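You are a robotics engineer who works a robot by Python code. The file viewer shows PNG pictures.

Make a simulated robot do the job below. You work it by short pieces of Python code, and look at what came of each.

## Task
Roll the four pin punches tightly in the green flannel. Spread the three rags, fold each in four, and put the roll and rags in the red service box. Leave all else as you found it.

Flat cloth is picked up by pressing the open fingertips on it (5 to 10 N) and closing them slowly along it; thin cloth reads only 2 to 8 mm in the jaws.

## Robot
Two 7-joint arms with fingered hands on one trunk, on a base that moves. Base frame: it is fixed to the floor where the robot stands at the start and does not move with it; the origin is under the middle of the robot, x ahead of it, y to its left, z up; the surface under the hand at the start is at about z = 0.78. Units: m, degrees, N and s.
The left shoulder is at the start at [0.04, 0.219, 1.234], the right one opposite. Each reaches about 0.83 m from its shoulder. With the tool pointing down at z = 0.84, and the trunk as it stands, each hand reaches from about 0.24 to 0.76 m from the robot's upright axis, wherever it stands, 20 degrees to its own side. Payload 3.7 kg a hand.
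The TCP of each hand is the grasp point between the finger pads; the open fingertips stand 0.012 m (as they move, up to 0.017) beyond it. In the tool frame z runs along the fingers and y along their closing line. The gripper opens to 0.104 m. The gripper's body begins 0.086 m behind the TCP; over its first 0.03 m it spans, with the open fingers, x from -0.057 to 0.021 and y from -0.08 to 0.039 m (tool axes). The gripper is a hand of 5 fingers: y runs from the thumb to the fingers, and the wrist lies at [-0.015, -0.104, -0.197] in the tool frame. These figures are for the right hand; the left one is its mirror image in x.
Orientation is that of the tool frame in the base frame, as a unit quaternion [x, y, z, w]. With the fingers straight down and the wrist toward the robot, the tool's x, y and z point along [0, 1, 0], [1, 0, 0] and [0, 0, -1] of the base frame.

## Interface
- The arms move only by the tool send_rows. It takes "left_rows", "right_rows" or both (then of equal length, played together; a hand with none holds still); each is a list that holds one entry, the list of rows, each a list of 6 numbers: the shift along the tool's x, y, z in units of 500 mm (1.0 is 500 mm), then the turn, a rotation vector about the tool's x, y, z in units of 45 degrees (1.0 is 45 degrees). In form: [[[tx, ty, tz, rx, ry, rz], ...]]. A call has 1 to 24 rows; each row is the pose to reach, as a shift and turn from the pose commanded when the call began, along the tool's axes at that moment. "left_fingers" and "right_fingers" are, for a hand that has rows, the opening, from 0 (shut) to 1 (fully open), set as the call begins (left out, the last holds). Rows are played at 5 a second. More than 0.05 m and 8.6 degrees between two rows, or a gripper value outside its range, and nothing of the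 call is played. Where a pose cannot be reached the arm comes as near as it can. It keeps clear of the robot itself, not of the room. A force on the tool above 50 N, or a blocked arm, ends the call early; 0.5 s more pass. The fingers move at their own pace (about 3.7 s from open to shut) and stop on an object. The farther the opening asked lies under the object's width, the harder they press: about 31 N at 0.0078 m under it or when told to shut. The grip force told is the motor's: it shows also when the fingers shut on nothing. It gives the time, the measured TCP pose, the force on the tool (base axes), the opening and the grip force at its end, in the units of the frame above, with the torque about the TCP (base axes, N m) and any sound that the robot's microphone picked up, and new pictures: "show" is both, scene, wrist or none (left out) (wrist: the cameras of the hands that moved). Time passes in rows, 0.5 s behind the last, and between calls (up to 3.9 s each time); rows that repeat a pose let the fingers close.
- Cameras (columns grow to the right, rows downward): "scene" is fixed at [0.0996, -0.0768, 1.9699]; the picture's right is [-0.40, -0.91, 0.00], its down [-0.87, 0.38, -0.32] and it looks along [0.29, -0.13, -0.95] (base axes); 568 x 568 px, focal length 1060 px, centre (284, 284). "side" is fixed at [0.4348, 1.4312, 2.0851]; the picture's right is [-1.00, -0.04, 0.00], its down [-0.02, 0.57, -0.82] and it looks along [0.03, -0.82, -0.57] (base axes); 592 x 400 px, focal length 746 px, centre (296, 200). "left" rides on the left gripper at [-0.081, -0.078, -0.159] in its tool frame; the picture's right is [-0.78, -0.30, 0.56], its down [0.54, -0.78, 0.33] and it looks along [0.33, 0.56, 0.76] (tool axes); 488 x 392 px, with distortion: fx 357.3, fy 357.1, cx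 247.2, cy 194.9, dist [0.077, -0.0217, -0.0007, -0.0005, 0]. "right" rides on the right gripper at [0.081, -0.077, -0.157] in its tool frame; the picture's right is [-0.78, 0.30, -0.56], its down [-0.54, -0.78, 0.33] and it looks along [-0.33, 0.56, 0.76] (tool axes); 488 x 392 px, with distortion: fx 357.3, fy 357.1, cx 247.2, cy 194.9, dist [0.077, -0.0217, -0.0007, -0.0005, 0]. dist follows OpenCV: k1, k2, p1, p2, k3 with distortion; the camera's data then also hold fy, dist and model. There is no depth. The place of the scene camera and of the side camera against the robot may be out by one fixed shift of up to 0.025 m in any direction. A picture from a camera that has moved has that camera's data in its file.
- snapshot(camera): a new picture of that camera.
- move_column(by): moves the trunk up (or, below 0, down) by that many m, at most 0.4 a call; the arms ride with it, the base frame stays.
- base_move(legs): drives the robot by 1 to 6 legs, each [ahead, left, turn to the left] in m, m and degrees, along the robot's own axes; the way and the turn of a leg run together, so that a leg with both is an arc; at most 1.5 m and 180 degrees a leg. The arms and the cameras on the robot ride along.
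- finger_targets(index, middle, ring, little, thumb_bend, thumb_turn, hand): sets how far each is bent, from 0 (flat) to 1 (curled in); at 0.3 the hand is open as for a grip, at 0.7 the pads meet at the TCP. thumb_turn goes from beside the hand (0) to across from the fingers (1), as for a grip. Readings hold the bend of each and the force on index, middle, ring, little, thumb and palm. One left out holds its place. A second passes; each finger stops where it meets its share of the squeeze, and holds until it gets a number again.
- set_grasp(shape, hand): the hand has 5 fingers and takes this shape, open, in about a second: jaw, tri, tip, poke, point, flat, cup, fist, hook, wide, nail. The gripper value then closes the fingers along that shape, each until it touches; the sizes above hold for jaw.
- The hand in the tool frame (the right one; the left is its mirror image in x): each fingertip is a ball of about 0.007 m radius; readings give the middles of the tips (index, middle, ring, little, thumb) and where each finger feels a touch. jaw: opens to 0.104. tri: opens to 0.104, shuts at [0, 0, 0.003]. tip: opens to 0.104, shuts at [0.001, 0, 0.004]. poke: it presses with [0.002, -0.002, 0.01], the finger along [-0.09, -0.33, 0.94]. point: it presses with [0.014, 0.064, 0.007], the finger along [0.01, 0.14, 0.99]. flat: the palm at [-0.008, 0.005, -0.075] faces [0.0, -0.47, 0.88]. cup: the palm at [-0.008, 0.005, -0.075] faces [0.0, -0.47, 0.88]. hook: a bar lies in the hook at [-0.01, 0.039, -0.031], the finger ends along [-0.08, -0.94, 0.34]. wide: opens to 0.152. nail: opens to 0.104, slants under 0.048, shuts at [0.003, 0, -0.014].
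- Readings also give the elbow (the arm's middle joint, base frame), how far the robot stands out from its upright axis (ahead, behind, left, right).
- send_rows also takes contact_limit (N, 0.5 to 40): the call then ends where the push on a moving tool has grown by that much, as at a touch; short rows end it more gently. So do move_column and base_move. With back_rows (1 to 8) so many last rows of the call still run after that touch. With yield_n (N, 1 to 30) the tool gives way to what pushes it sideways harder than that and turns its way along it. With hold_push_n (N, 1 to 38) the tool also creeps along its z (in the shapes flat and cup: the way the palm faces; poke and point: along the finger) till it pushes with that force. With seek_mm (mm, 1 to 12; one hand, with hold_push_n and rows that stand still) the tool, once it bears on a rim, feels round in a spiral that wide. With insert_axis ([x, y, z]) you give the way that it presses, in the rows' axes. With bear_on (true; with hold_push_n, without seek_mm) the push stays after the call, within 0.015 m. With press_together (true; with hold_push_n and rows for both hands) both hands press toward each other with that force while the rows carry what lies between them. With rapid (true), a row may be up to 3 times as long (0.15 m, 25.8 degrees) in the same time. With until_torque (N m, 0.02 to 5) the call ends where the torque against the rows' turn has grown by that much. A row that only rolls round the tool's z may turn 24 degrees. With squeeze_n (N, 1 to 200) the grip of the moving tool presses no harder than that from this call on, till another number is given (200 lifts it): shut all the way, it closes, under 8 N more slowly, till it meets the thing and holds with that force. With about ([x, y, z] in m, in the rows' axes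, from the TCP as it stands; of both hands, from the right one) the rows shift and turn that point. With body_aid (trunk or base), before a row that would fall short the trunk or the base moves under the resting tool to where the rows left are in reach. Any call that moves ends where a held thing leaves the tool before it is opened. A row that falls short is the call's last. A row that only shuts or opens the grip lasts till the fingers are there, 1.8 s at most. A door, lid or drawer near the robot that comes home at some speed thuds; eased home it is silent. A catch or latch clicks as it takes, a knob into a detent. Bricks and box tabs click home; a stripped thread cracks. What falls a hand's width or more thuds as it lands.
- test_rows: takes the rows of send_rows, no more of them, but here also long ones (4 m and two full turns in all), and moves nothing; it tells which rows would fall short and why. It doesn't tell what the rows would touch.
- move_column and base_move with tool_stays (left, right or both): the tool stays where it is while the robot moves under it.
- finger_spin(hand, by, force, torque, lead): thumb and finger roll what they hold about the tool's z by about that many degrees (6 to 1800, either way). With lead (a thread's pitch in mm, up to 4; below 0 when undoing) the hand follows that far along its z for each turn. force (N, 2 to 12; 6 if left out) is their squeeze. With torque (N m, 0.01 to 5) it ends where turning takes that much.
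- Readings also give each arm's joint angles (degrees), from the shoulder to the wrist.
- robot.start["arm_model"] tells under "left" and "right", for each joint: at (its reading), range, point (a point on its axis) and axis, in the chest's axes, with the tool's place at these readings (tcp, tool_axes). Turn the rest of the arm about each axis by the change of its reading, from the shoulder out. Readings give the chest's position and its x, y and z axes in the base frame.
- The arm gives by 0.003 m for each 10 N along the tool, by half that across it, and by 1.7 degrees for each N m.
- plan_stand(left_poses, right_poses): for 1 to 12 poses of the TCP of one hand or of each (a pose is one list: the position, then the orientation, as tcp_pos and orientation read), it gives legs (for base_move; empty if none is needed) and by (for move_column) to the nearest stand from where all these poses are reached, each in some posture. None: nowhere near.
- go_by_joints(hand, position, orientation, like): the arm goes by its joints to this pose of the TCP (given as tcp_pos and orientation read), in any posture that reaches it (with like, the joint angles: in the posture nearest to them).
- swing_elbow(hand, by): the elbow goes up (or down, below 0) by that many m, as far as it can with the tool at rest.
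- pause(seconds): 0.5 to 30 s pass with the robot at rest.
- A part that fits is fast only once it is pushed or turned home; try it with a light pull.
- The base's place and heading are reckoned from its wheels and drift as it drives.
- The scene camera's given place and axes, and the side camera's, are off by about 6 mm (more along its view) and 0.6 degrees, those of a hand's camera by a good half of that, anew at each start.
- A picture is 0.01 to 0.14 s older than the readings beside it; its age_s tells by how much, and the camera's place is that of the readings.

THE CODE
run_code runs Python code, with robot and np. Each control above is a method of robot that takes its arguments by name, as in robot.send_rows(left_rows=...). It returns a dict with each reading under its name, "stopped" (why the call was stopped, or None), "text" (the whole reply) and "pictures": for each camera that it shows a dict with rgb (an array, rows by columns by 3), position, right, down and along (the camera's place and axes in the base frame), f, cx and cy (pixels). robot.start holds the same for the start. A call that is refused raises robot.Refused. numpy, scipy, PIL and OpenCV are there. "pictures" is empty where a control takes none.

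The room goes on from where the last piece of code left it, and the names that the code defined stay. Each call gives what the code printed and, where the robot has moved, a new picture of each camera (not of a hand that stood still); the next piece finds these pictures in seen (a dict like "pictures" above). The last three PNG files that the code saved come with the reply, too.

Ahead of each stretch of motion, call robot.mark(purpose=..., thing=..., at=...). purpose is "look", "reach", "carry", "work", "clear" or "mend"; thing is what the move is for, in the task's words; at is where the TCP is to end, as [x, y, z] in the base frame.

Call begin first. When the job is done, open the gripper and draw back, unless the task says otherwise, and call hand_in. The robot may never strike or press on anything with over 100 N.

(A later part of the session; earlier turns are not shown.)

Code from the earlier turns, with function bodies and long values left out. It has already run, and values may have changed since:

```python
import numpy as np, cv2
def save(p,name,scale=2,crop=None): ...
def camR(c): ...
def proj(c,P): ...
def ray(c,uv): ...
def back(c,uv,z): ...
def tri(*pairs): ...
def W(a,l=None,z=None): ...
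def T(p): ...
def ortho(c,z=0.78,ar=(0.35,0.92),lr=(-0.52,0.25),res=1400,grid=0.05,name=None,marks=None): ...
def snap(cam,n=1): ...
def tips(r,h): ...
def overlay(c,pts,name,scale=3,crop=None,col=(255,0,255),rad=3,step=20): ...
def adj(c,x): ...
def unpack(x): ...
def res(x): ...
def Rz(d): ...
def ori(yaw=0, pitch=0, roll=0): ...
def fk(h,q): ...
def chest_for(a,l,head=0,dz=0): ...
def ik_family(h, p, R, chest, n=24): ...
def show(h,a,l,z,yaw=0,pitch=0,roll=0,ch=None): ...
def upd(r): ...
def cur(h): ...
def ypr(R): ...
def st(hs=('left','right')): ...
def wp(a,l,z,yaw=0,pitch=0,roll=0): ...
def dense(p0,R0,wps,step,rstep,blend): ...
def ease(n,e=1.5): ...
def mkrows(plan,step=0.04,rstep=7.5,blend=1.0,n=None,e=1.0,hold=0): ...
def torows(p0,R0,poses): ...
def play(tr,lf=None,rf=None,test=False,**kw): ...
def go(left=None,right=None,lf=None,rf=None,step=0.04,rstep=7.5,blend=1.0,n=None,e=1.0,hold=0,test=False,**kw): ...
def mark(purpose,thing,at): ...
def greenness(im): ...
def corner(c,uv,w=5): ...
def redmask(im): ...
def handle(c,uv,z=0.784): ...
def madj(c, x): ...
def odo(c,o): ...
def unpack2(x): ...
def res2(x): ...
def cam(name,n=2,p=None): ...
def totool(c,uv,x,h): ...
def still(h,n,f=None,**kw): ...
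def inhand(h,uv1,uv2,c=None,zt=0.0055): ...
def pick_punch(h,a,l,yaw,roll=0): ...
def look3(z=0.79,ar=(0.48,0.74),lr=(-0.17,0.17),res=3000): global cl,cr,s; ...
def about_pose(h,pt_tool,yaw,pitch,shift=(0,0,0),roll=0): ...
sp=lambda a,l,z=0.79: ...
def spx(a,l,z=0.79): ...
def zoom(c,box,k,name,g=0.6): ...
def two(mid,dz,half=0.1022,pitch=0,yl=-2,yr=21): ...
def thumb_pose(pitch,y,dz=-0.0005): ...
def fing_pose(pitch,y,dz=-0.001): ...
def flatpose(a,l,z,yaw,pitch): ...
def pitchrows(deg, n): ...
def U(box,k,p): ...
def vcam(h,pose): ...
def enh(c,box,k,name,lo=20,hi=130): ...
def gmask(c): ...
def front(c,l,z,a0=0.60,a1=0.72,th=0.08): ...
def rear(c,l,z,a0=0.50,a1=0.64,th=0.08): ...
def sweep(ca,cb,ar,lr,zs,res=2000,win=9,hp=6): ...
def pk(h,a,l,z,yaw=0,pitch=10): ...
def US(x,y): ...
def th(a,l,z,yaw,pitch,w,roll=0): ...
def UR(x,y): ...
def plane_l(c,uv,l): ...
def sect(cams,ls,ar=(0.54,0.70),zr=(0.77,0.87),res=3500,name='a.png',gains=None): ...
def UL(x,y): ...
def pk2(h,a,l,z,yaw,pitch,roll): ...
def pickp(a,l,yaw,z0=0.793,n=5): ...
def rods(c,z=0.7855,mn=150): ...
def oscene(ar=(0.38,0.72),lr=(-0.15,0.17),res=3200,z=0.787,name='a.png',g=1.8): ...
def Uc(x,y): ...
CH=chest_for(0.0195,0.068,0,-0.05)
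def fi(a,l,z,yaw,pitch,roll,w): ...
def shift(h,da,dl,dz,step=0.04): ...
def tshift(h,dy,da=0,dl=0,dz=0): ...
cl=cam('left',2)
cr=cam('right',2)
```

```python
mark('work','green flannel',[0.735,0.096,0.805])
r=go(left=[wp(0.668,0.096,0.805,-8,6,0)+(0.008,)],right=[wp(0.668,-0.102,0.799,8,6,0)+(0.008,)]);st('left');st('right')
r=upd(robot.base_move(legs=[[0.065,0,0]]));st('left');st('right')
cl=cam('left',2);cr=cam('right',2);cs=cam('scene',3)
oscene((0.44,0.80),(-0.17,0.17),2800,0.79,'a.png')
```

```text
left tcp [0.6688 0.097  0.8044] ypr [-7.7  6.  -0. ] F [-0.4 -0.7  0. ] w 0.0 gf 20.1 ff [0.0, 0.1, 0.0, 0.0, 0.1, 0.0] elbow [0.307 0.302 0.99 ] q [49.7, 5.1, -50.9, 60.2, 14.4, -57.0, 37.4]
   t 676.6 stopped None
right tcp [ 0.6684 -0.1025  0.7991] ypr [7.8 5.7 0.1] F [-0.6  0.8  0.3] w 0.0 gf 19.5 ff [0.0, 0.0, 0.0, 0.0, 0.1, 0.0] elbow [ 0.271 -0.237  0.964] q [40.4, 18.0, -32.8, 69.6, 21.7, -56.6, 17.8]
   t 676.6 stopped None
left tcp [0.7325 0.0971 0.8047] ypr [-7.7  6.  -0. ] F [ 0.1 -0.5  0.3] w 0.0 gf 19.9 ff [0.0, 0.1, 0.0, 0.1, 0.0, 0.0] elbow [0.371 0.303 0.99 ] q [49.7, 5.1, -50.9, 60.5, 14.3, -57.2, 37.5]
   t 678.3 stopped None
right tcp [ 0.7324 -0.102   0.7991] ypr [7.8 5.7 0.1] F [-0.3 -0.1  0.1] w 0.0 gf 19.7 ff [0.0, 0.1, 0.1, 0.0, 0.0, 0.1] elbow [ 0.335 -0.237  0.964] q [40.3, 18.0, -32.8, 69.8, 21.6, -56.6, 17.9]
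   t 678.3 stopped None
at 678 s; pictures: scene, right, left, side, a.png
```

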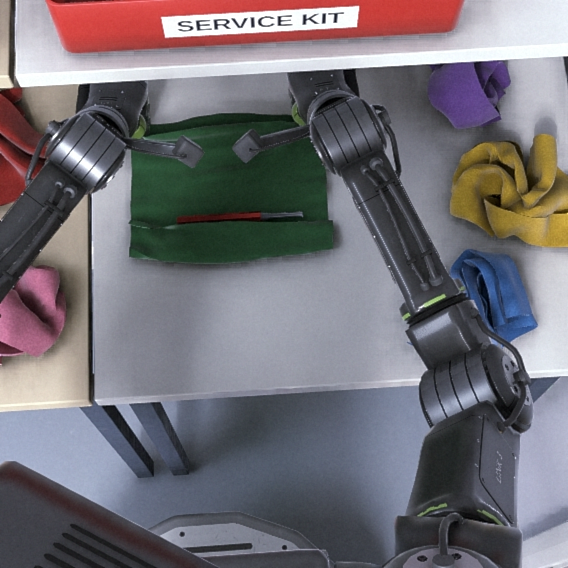

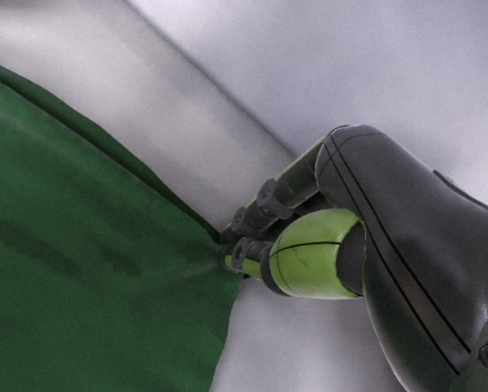

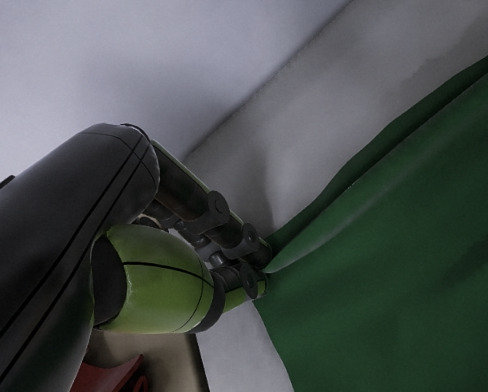

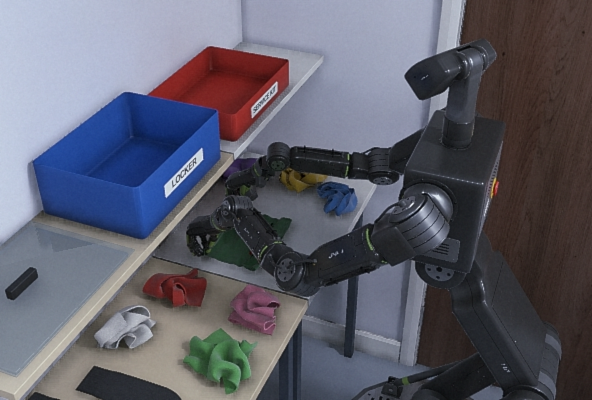

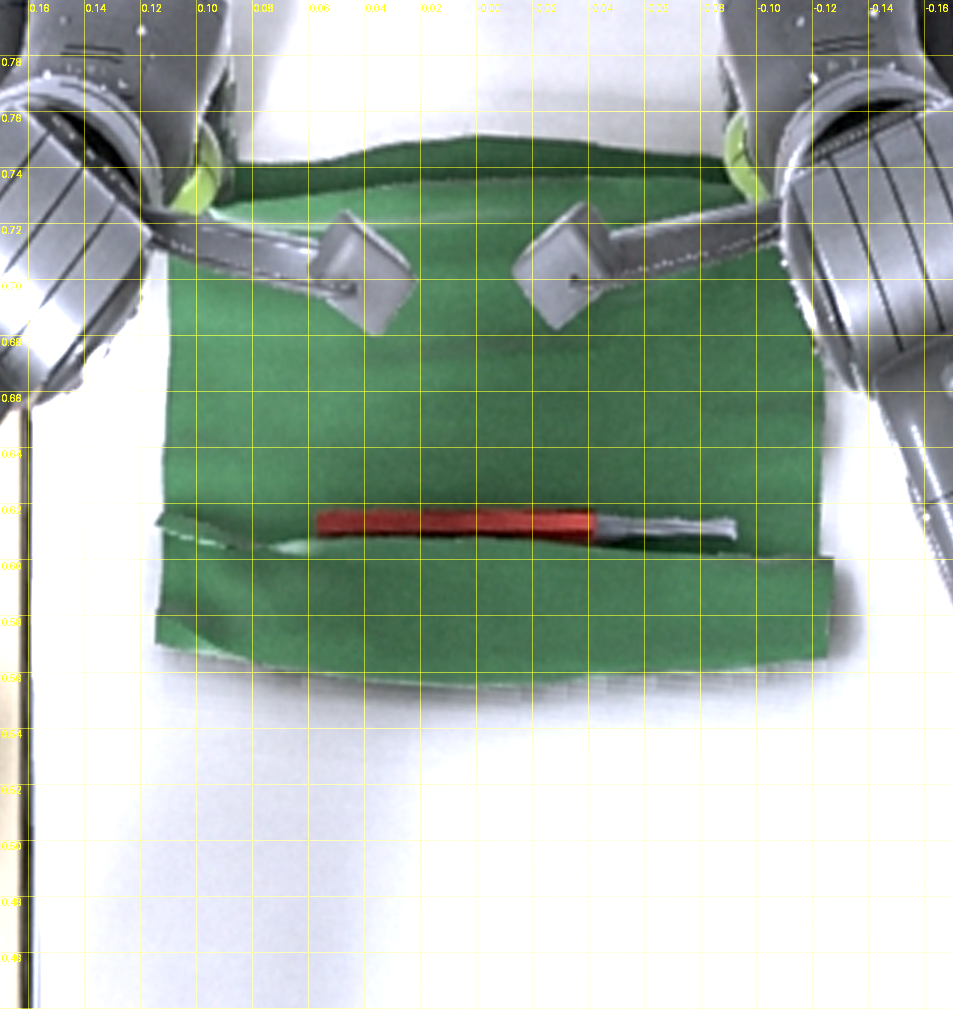

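```python
CH=chest_for(0.0835,0.068,0,-0.05)
def inv(th,L,ca=0.611,cz=0.7865,r=0.0085):
    t=np.radians(th);f=L-r*t
    return ca+r*np.sin(t)+f*np.cos(t), cz-r*np.cos(t)+f*np.sin(t)
def both(a,z,pitch,step=0.02,yaw=9,ll=0.096,lr=-0.102,roll=0):
    return wp(a,ll,z+0.009,-yaw,pitch,-roll)+(step,), wp(a,lr,z+0.003,yaw,pitch,roll)+(step,)
pts=[both(*inv(t,L),p) for t,L,p in [(25,0.123,8),(50,0.124,12),(75,0.125,16),(100,0.128,20)]]
mark('work','green flannel',[0.60,0.096,0.91])
r=go(left=[p[0] for p in pts],right=[p[1] for p in pts],hold=2);st('left');st('right')
cl=cam('left',2);cr=cam('right',2);cs=cam('scene',3);cd=cam('side',3)
oscene((0.48,0.70),(-0.17,0.17),2800,0.79,'a.png')
enh(cl,(150,100,488,392),3,'b.png',8,130)
enh(cr,(0,100,338,392),3,'c.png',8,160)
```

```text
left tcp [0.5992 0.0966 0.9082] ypr [-8.9 20.2  0. ] F [ 0.5 -0.1 -0.1] w 0.0 gf 20.0 ff [0.0, 0.0, 0.0, 0.1, 0.0, 0.0] elbow [0.308 0.376 0.944] q [35.7, 18.7, -52.5, 112.9, -1.5, -79.1, 49.3]
   t 681.1 stopped None
right tcp [ 0.5991 -0.102   0.9024] ypr [ 9.  20.1  0. ] F [0.1 0.6 0. ] w 0.0 gf 20.2 ff [0.0, 0.0, 0.0, 0.0, 0.0, 0.0] elbow [ 0.228 -0.309  0.93 ] q [18.2, 31.7, -25.6, 120.4, 12.1, -68.1, 30.9]
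   t 681.1 stopped None
at 681 s; pictures: scene, right, left, side, a.png, b.png, c.png
```

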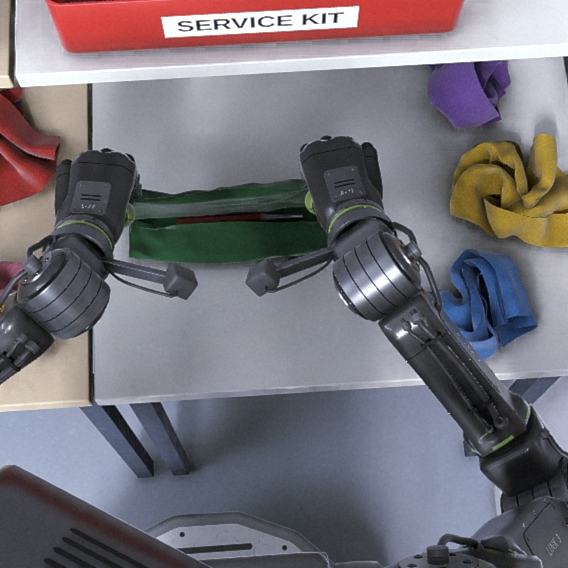

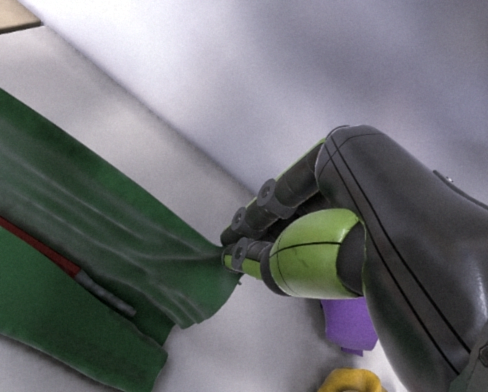

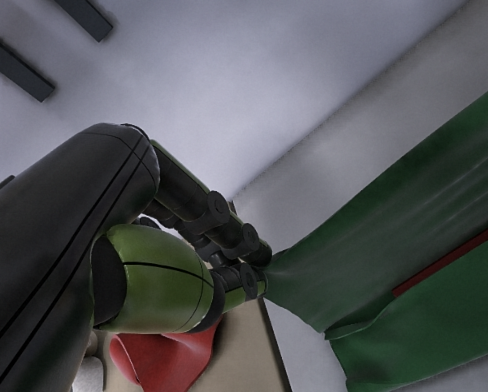

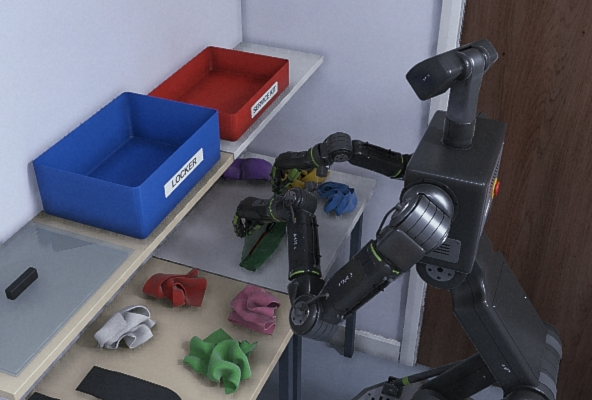

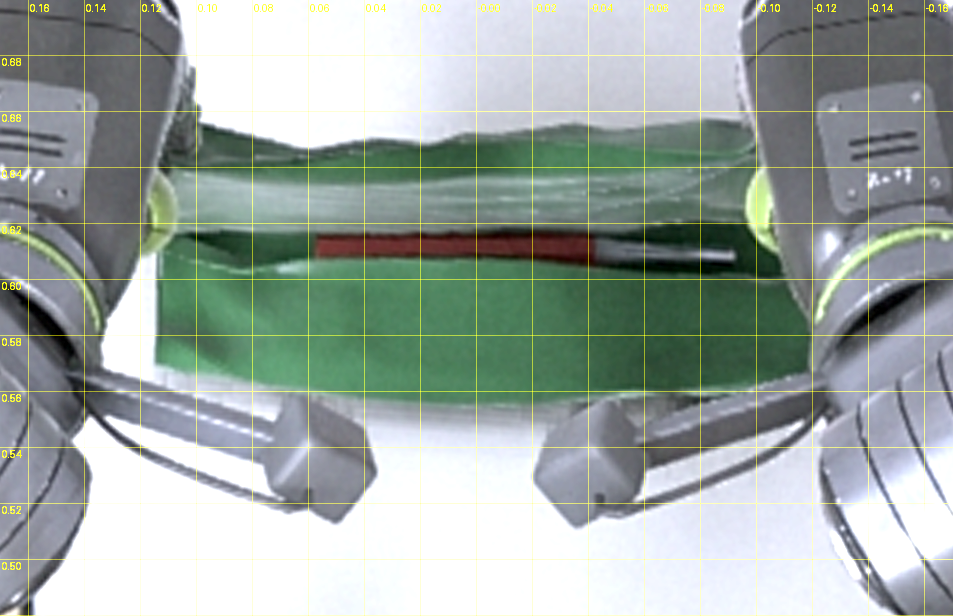

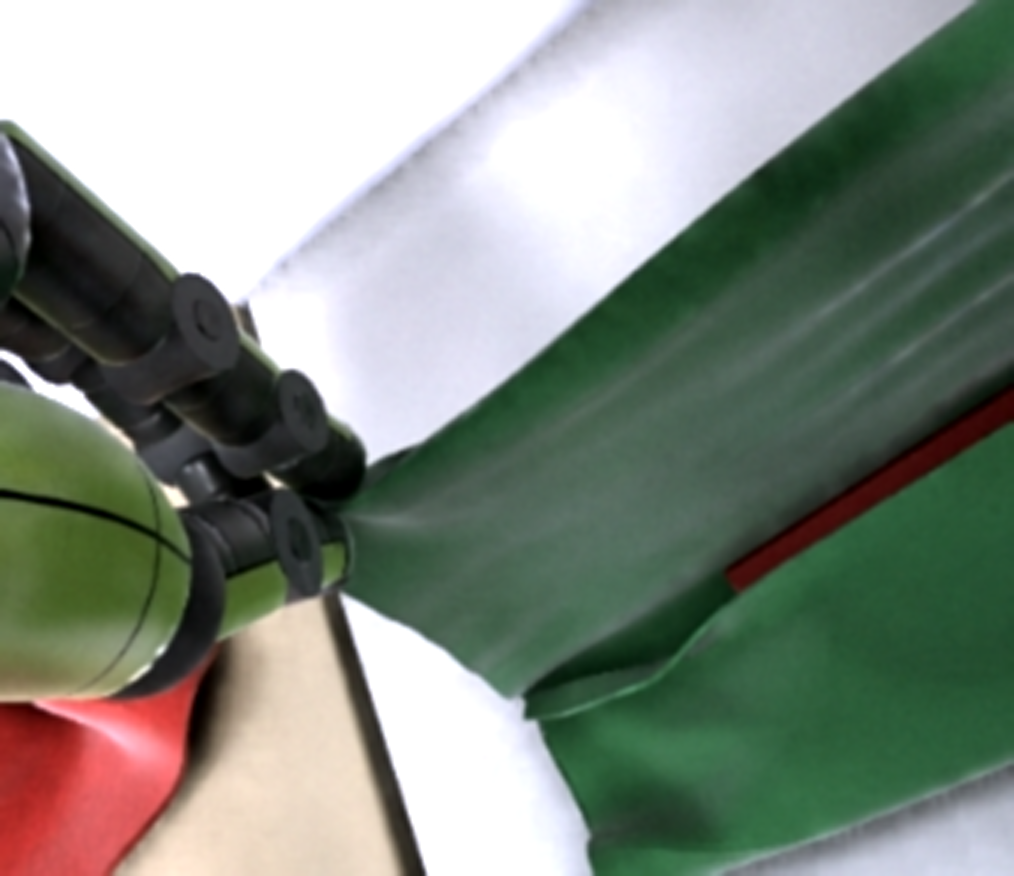

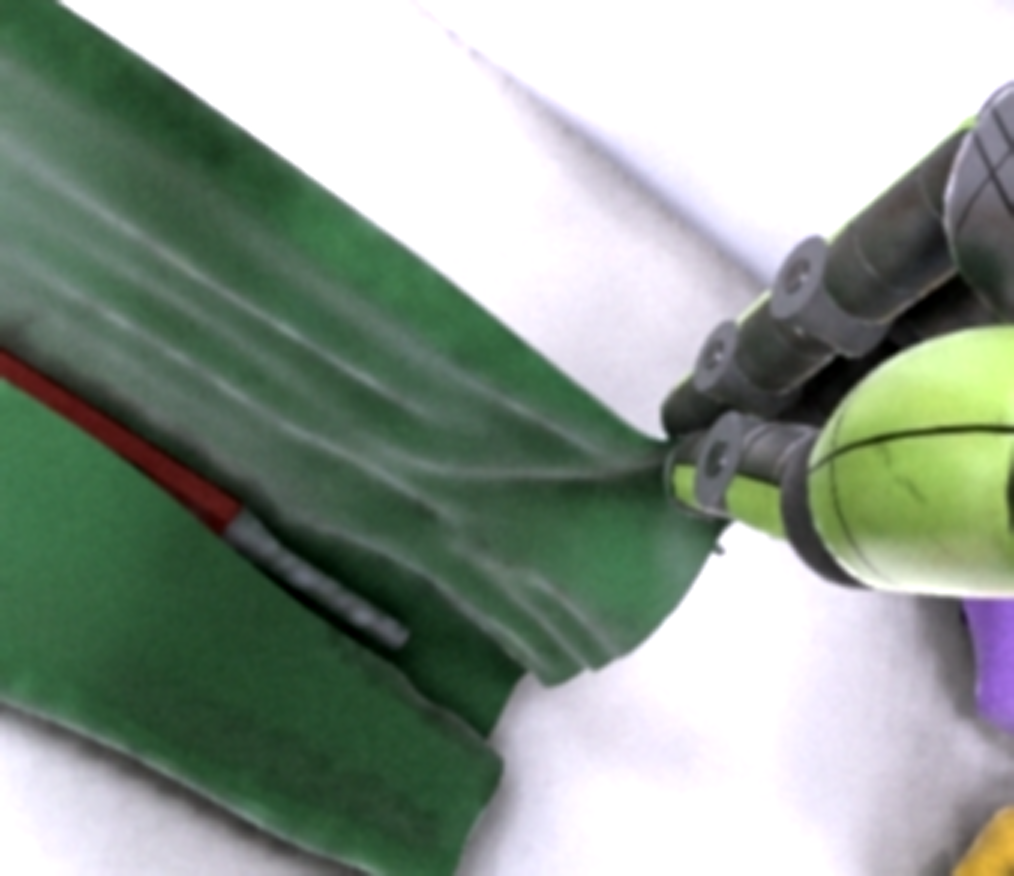

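```python
p=both(*inv(102,0.148),20,0.006)
r=go(left=[p[0]],right=[p[1]],hold=2);st('left');st('right')
cl=cam('left',2);cr=cam('right',2);cs=cam('scene',3)
oscene((0.48,0.70),(-0.17,0.17),2800,0.79,'a.png')
enh(cl,(238,192,488,392),4,'b.png',8,110)
enh(cr,(0,192,250,392),4,'c.png',8,140)
```

```text
left tcp [0.5918 0.0963 0.9272] ypr [-9.  20.1  0.1] F [ 0.7 -0.6 -0.7] w 0.0 gf 20.2 ff [0.1, 0.1, 0.0, 0.0, 0.0, 0.0] elbow [0.313 0.374 0.947] q [36.8, 18.2, -51.7, 115.7, -0.4, -82.9, 48.4]
   t 682.7 stopped None
right tcp [ 0.5924 -0.1019  0.9214] ypr [ 9.  20.1  0. ] F [ 0.3  0.6 -0.1] w 0.0 gf 19.8 ff [0.1, 0.1, 0.0, 0.0, 0.0, 0.0] elbow [ 0.234 -0.311  0.934] q [19.5, 32.2, -24.8, 123.3, 13.6, -71.9, 31.0]
   t 682.7 stopped None
at 683 s; pictures: scene, right, left, side, a.png, b.png, c.png
```

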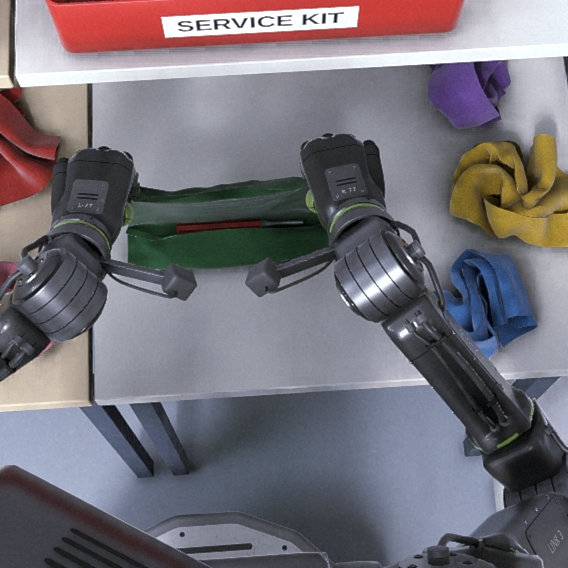

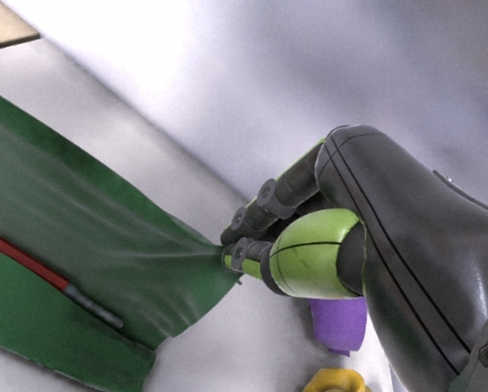

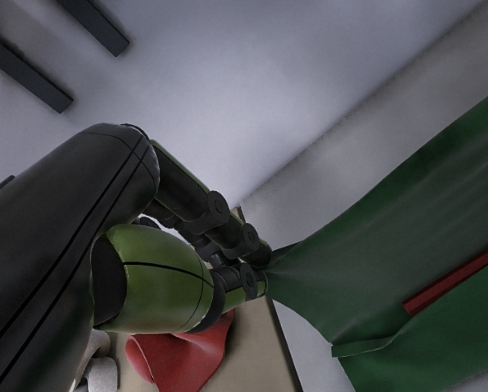

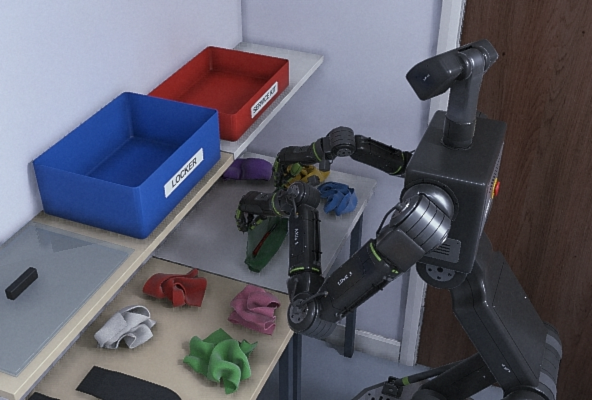

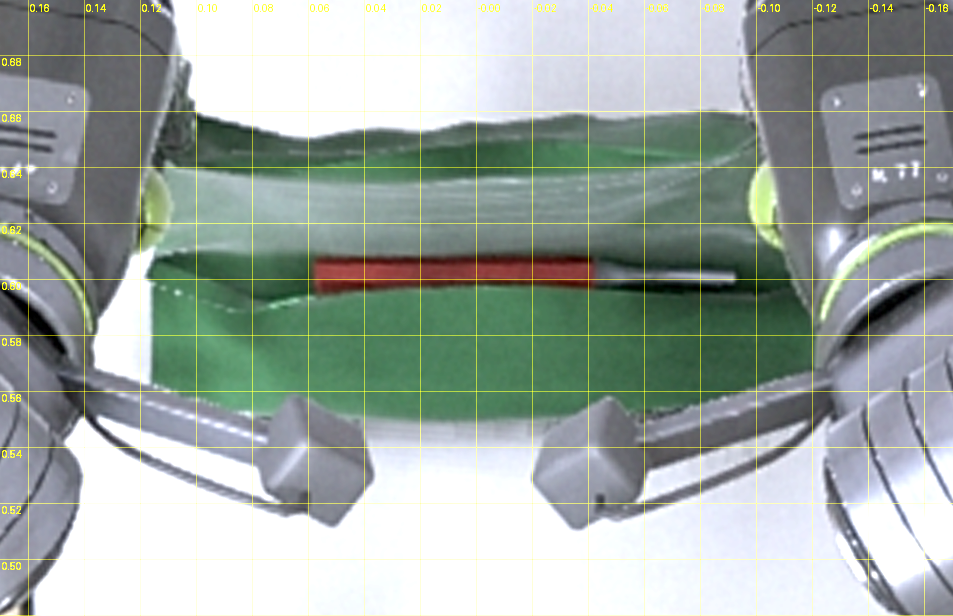

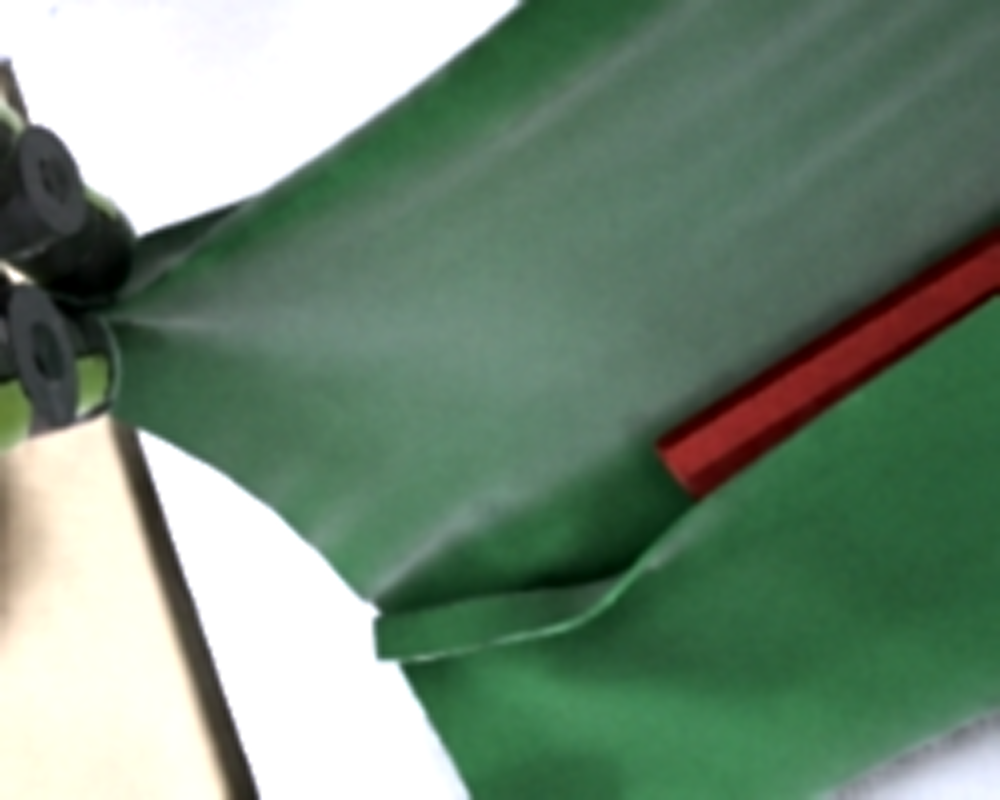

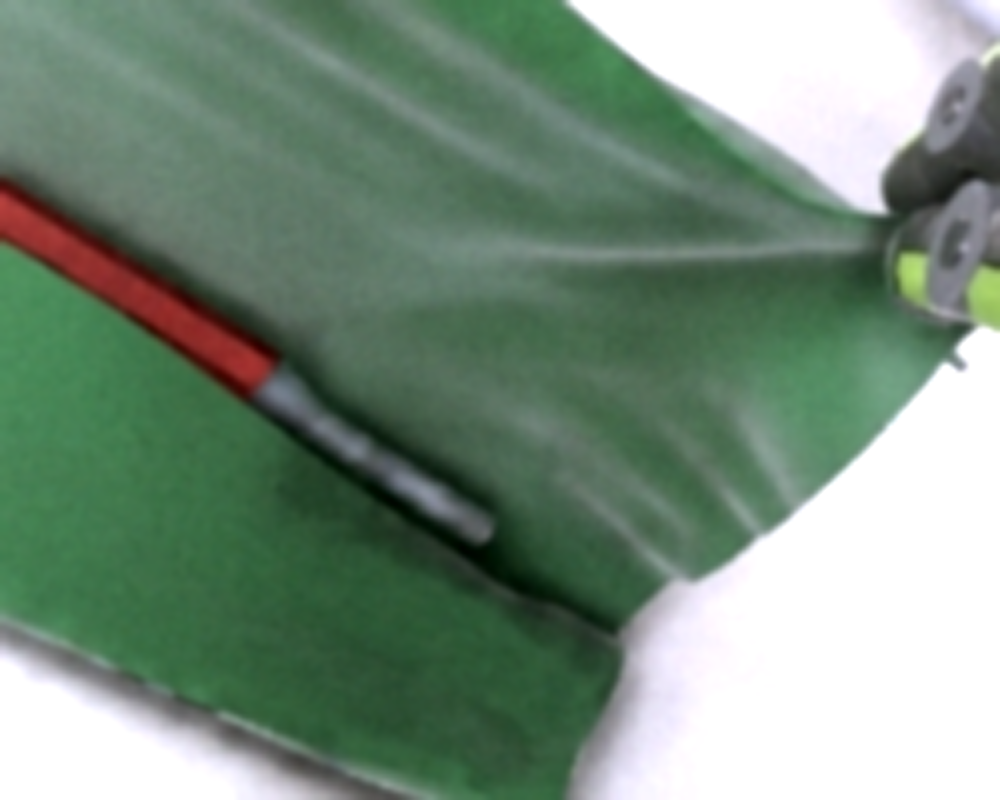

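```python
zoom(cs,(165,205,315,250),6,'a.png')
for z in (0.785,0.79,0.795,0.80):
    print(z,'L butt top',T(back(cl,(403,302),z+0.006)).round(4),'R shoulder top',T(back(cr,(70,282),z+0.006)).round(4),'R tip',T(back(cr,(122,324),z)).round(4))
```

```text
0.785 L butt top [0.61   0.0529 0.791 ] R shoulder top [ 0.6067 -0.0421  0.791 ] R tip [ 0.6048 -0.0914  0.785 ]
0.79 L butt top [0.607  0.0525 0.796 ] R shoulder top [ 0.6036 -0.0422  0.796 ] R tip [ 0.6018 -0.0905  0.79  ]
0.795 L butt top [0.604  0.0521 0.801 ] R shoulder top [ 0.6005 -0.0422  0.801 ] R tip [ 0.5987 -0.0895  0.795 ]
0.8 L butt top [0.601  0.0517 0.806 ] R shoulder top [ 0.5973 -0.0422  0.806 ] R tip [ 0.5957 -0.0886  0.8   ]
at 683 s; pictures: a.png
```

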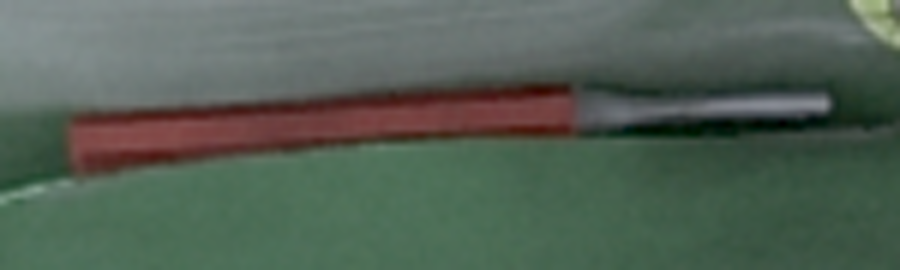

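```python
pts=[both(0.622,0.924,19,0.012),both(0.649,0.926,18,0.012)]
r=go(left=[p[0] for p in pts],right=[p[1] for p in pts],hold=1);st('left');st('right')
cl=cam('left',2);cr=cam('right',2);cs=cam('scene',3)
oscene((0.48,0.70),(-0.17,0.17),2800,0.79,'a.png')
enh(cl,(238,192,488,392),4,'b.png',8,110)
enh(cr,(0,192,250,392),4,'c.png',8,140)
```

```text
left tcp [0.6488 0.0955 0.9352] ypr [-9.2 17.9 -0.2] F [-0.1 -0.6 -0.7] w 0.0 gf 20.0 ff [0.0, 0.1, 0.0, 0.1, 0.1, 0.0] elbow [0.344 0.359 0.971] q [43.7, 15.5, -49.1, 103.2, 6.9, -78.2, 44.5]
   t 684.5 stopped None
right tcp [ 0.648  -0.102   0.9285] ypr [ 9.  17.8 -0.1] F [-0.1  0.7 -0.5] w 0.0 gf 20.0 ff [0.0, 0.1, 0.0, 0.0, 0.0, 0.0] elbow [ 0.281 -0.293  0.949] q [29.7, 28.5, -26.4, 110.8, 18.0, -71.9, 26.8]
   t 684.5 stopped None
at 685 s; pictures: scene, right, left, side, a.png, b.png, c.png
```

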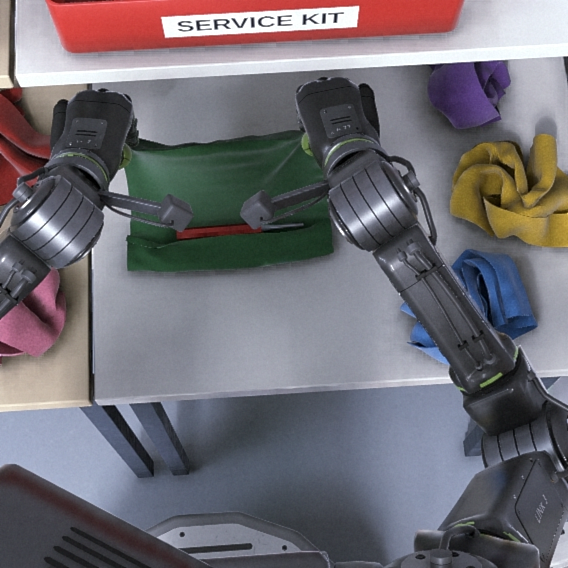

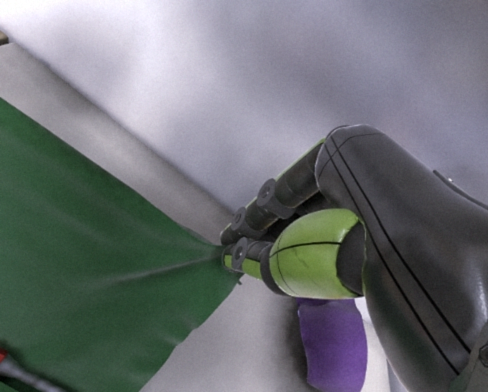

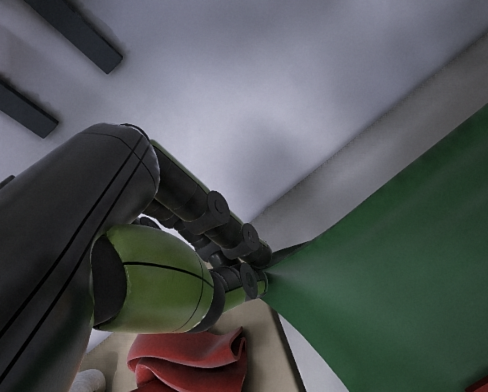

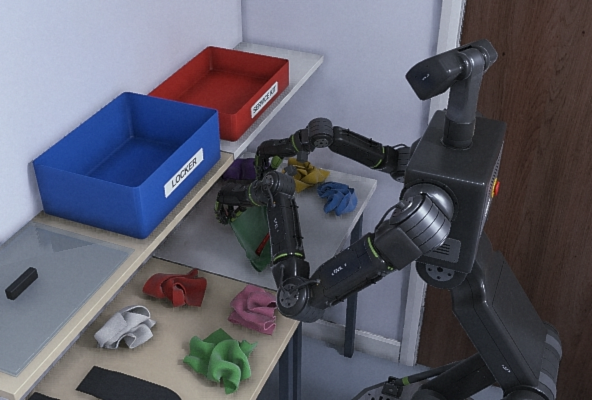

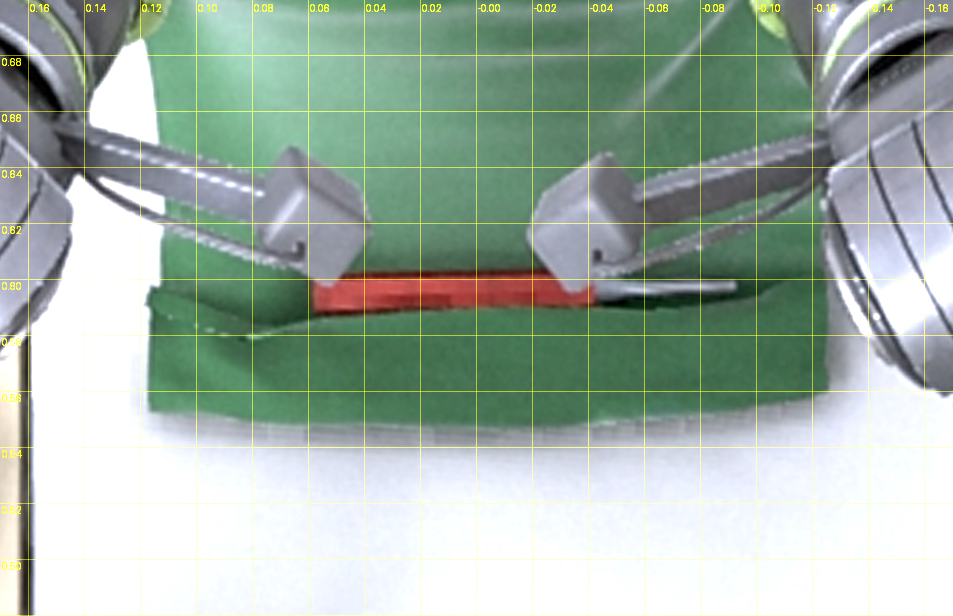

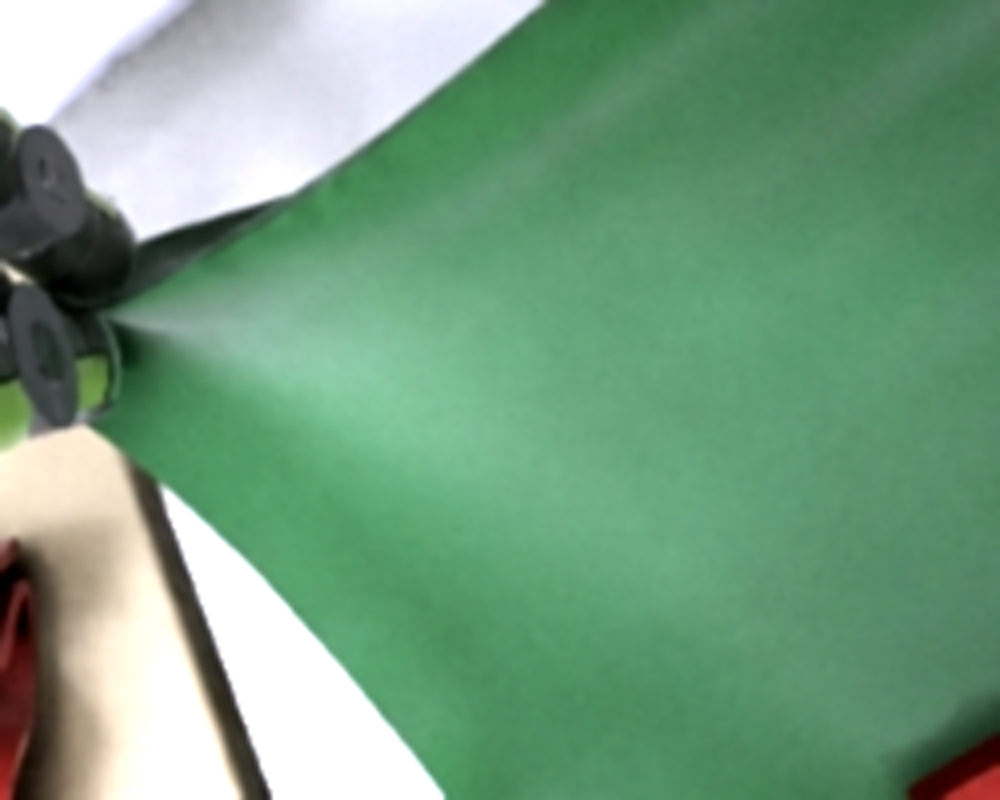

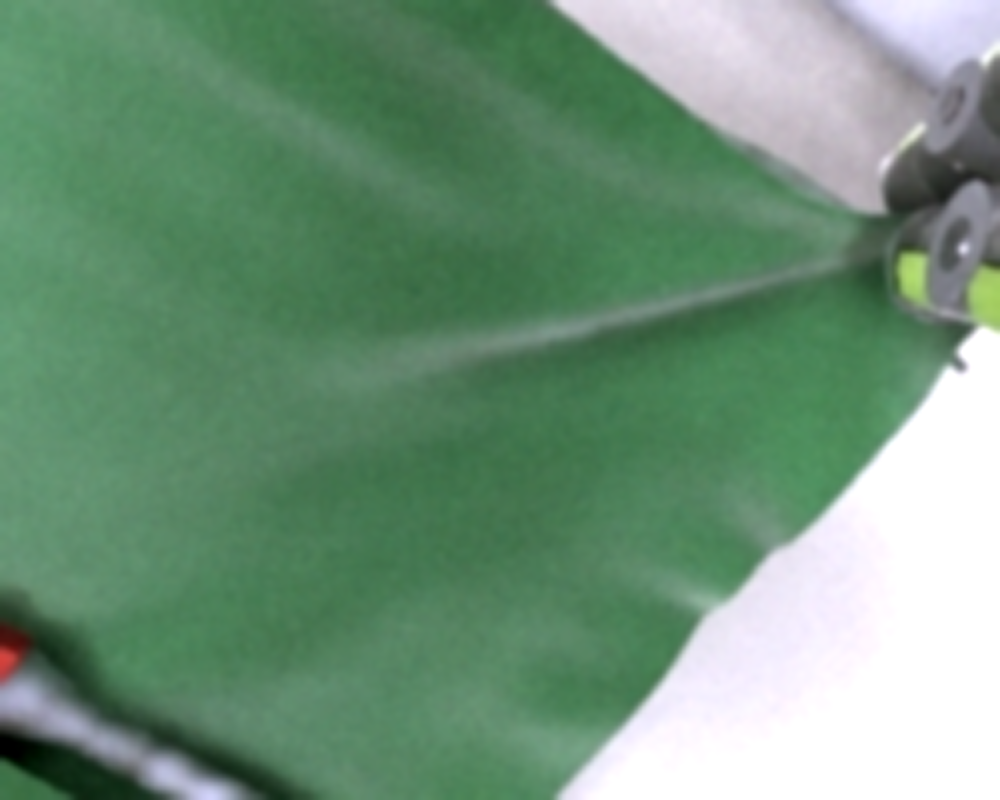

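```python
pts=[both(0.603,0.931,20,0.012),both(0.553,0.922,23,0.012)]
r=go(left=[p[0] for p in pts],right=[p[1] for p in pts],hold=1);st('left');st('right')
cl=cam('left',2);cr=cam('right',2);cs=cam('scene',3)
oscene((0.48,0.70),(-0.17,0.17),2800,0.79,'a.png')
enh(cl,(238,162,488,362),4,'b.png',8,110)
enh(cr,(0,162,250,362),4,'c.png',8,140)
```

```text
left tcp [0.5533 0.096  0.9312] ypr [-8.8 22.7  0.3] F [ 0.7 -0.6 -0.7] w 0.0 gf 20.4 ff [0.0, 0.0, 0.0, 0.1, 0.0, 0.0] elbow [0.296 0.382 0.938] q [33.1, 19.9, -54.8, 123.8, -6.4, -86.4, 51.1]
   t 687.1 stopped None
right tcp [ 0.5536 -0.1023  0.9258] ypr [ 8.9 22.9  0.2] F [0.6 0.7 0. ] w 0.0 gf 19.6 ff [0.0, 0.1, 0.0, 0.0, 0.0, 0.1] elbow [ 0.198 -0.325  0.931] q [12.0, 35.1, -23.7, 132.1, 9.4, -70.9, 34.6]
   t 687.1 stopped None
at 687 s; pictures: scene, right, left, side, a.png, b.png, c.png
```

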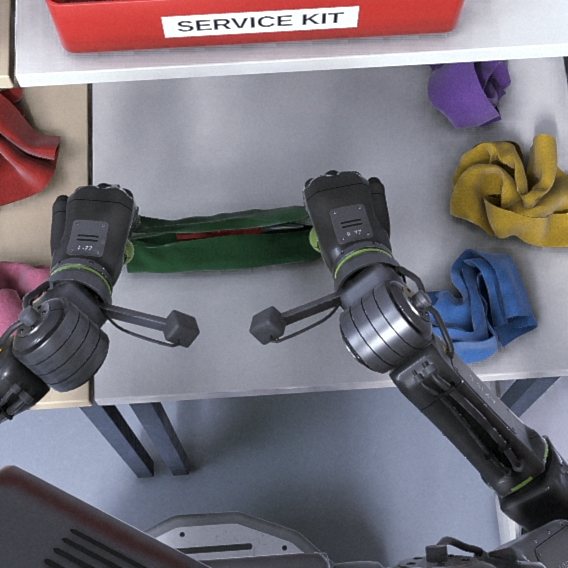

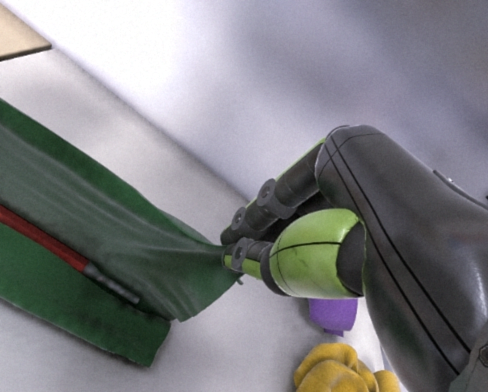

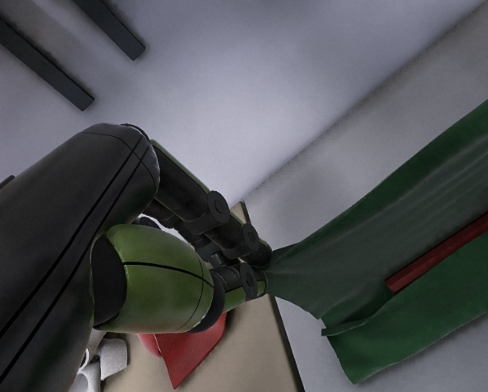

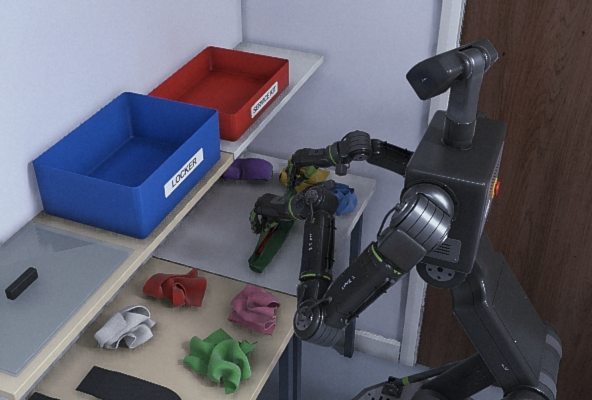

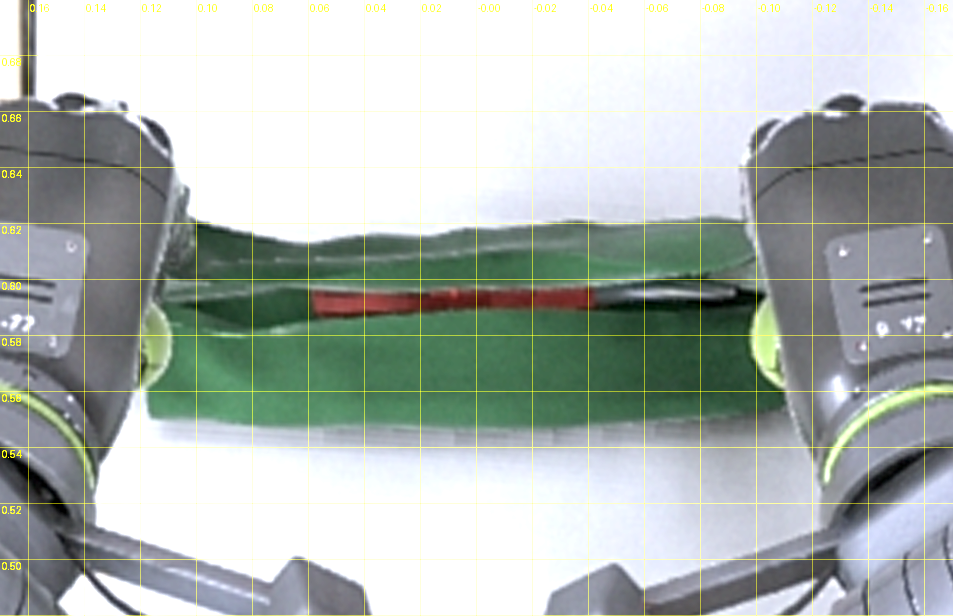

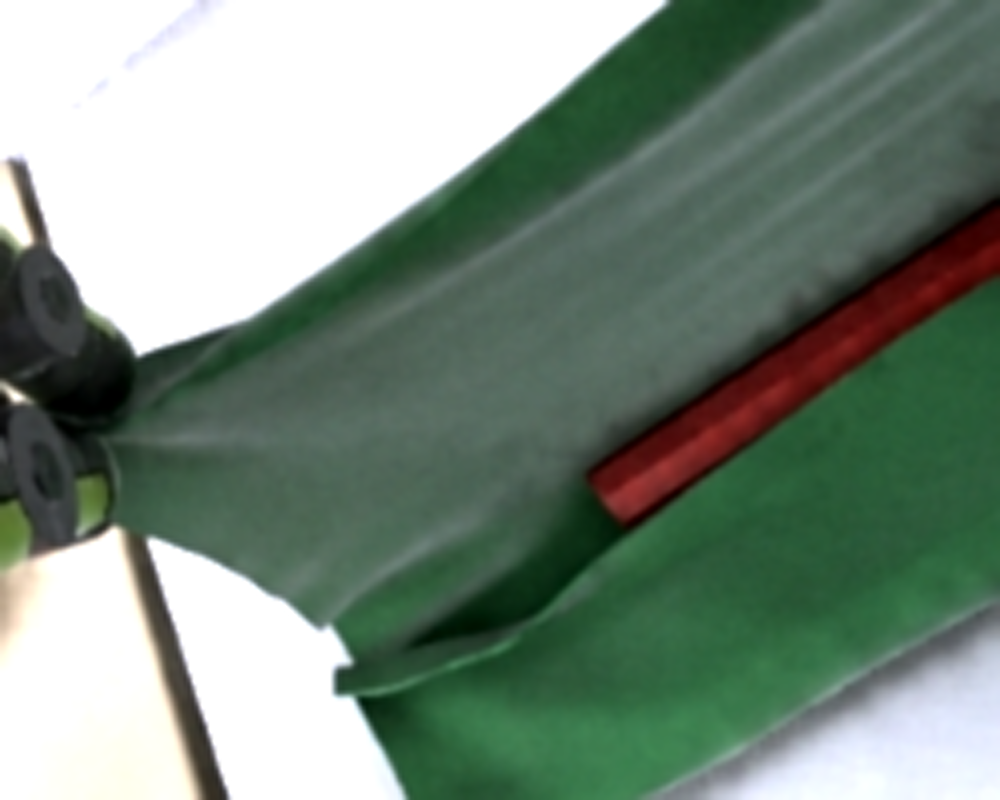

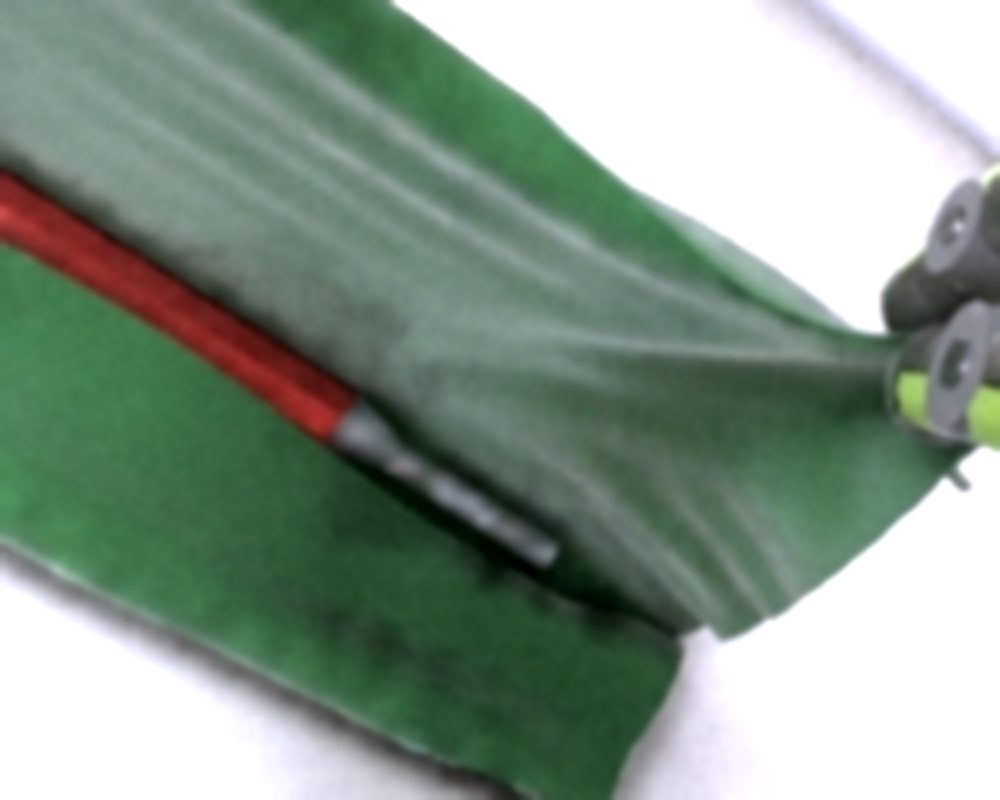

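```python
for z in (0.785,0.79,0.795,0.80,0.805):
    print(z,'R tip',T(back(cr,(138,300.7),z)).round(4),'scene tip',T(back(cs,proj(cs,W(0.5948,-0.093,0.79)[None])[0],z)).round(4),'| L butt',T(back(cl,(389.5,286.5),z+0.003)).round(4),T(back(cs,proj(cs,W(0.593,0.058,0.79)[None])[0],z+0.003)).round(4))
```

```text
0.785 R tip [ 0.6012 -0.0927  0.785 ] scene tip [ 0.5968 -0.0932  0.785 ] | L butt [0.6001 0.0543 0.788 ] [0.5938 0.0582 0.788 ]
0.79 R tip [ 0.5973 -0.0918  0.79  ] scene tip [ 0.5948 -0.093   0.79  ] | L butt [0.5964 0.0538 0.793 ] [0.5918 0.0578 0.793 ]
0.795 R tip [ 0.5935 -0.0909  0.795 ] scene tip [ 0.5928 -0.0928  0.795 ] | L butt [0.5928 0.0534 0.798 ] [0.5898 0.0573 0.798 ]
0.8 R tip [ 0.5897 -0.0899  0.8   ] scene tip [ 0.5908 -0.0925  0.8   ] | L butt [0.5891 0.053  0.803 ] [0.5878 0.0569 0.803 ]
0.805 R tip [ 0.5858 -0.089   0.805 ] scene tip [ 0.5888 -0.0923  0.805 ] | L butt [0.5854 0.0526 0.808 ] [0.5858 0.0565 0.808 ]
at 687 s; pictures: none, as the robot has not moved
```

```python
pts=[both(0.527,0.908,26,0.012),both(0.502,0.889,29,0.012)]
r=go(left=[p[0] for p in pts],right=[p[1] for p in pts],hold=1);st('left');st('right')
cl=cam('left',2);cr=cam('right',2);cs=cam('scene',3)
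oscene((0.48,0.70),(-0.17,0.17),2800,0.79,'a.png')
enh(cl,(238,132,488,332),4,'b.png',8,110)
enh(cr,(0,132,250,332),4,'c.png',8,140)
```

```text
left tcp [0.5015 0.0965 0.8975] ypr [-9.2 29.3 -0.2] F [ 0.7  0.1 -0.1] w 0.0 gf 20.0 ff [0.0, 0.1, 0.0, 0.0, 0.1, 0.0] elbow [0.24  0.406 0.916] q [22.2, 24.8, -62.6, 129.6, -24.2, -80.0, 58.6]
   t 689.7 stopped None
right tcp [ 0.5024 -0.1021  0.8911] ypr [ 8.9 28.9 -0.2] F [0.2 0.3 0.1] w 0.0 gf 20.2 ff [0.0, 0.0, 0.0, 0.0, 0.1, 0.0] elbow [ 0.11  -0.329  0.924] q [-7.4, 35.8, -22.2, 137.3, -7.1, -56.6, 39.5]
   t 689.7 stopped None
at 690 s; pictures: scene, right, left, side, a.png, b.png, c.png
```

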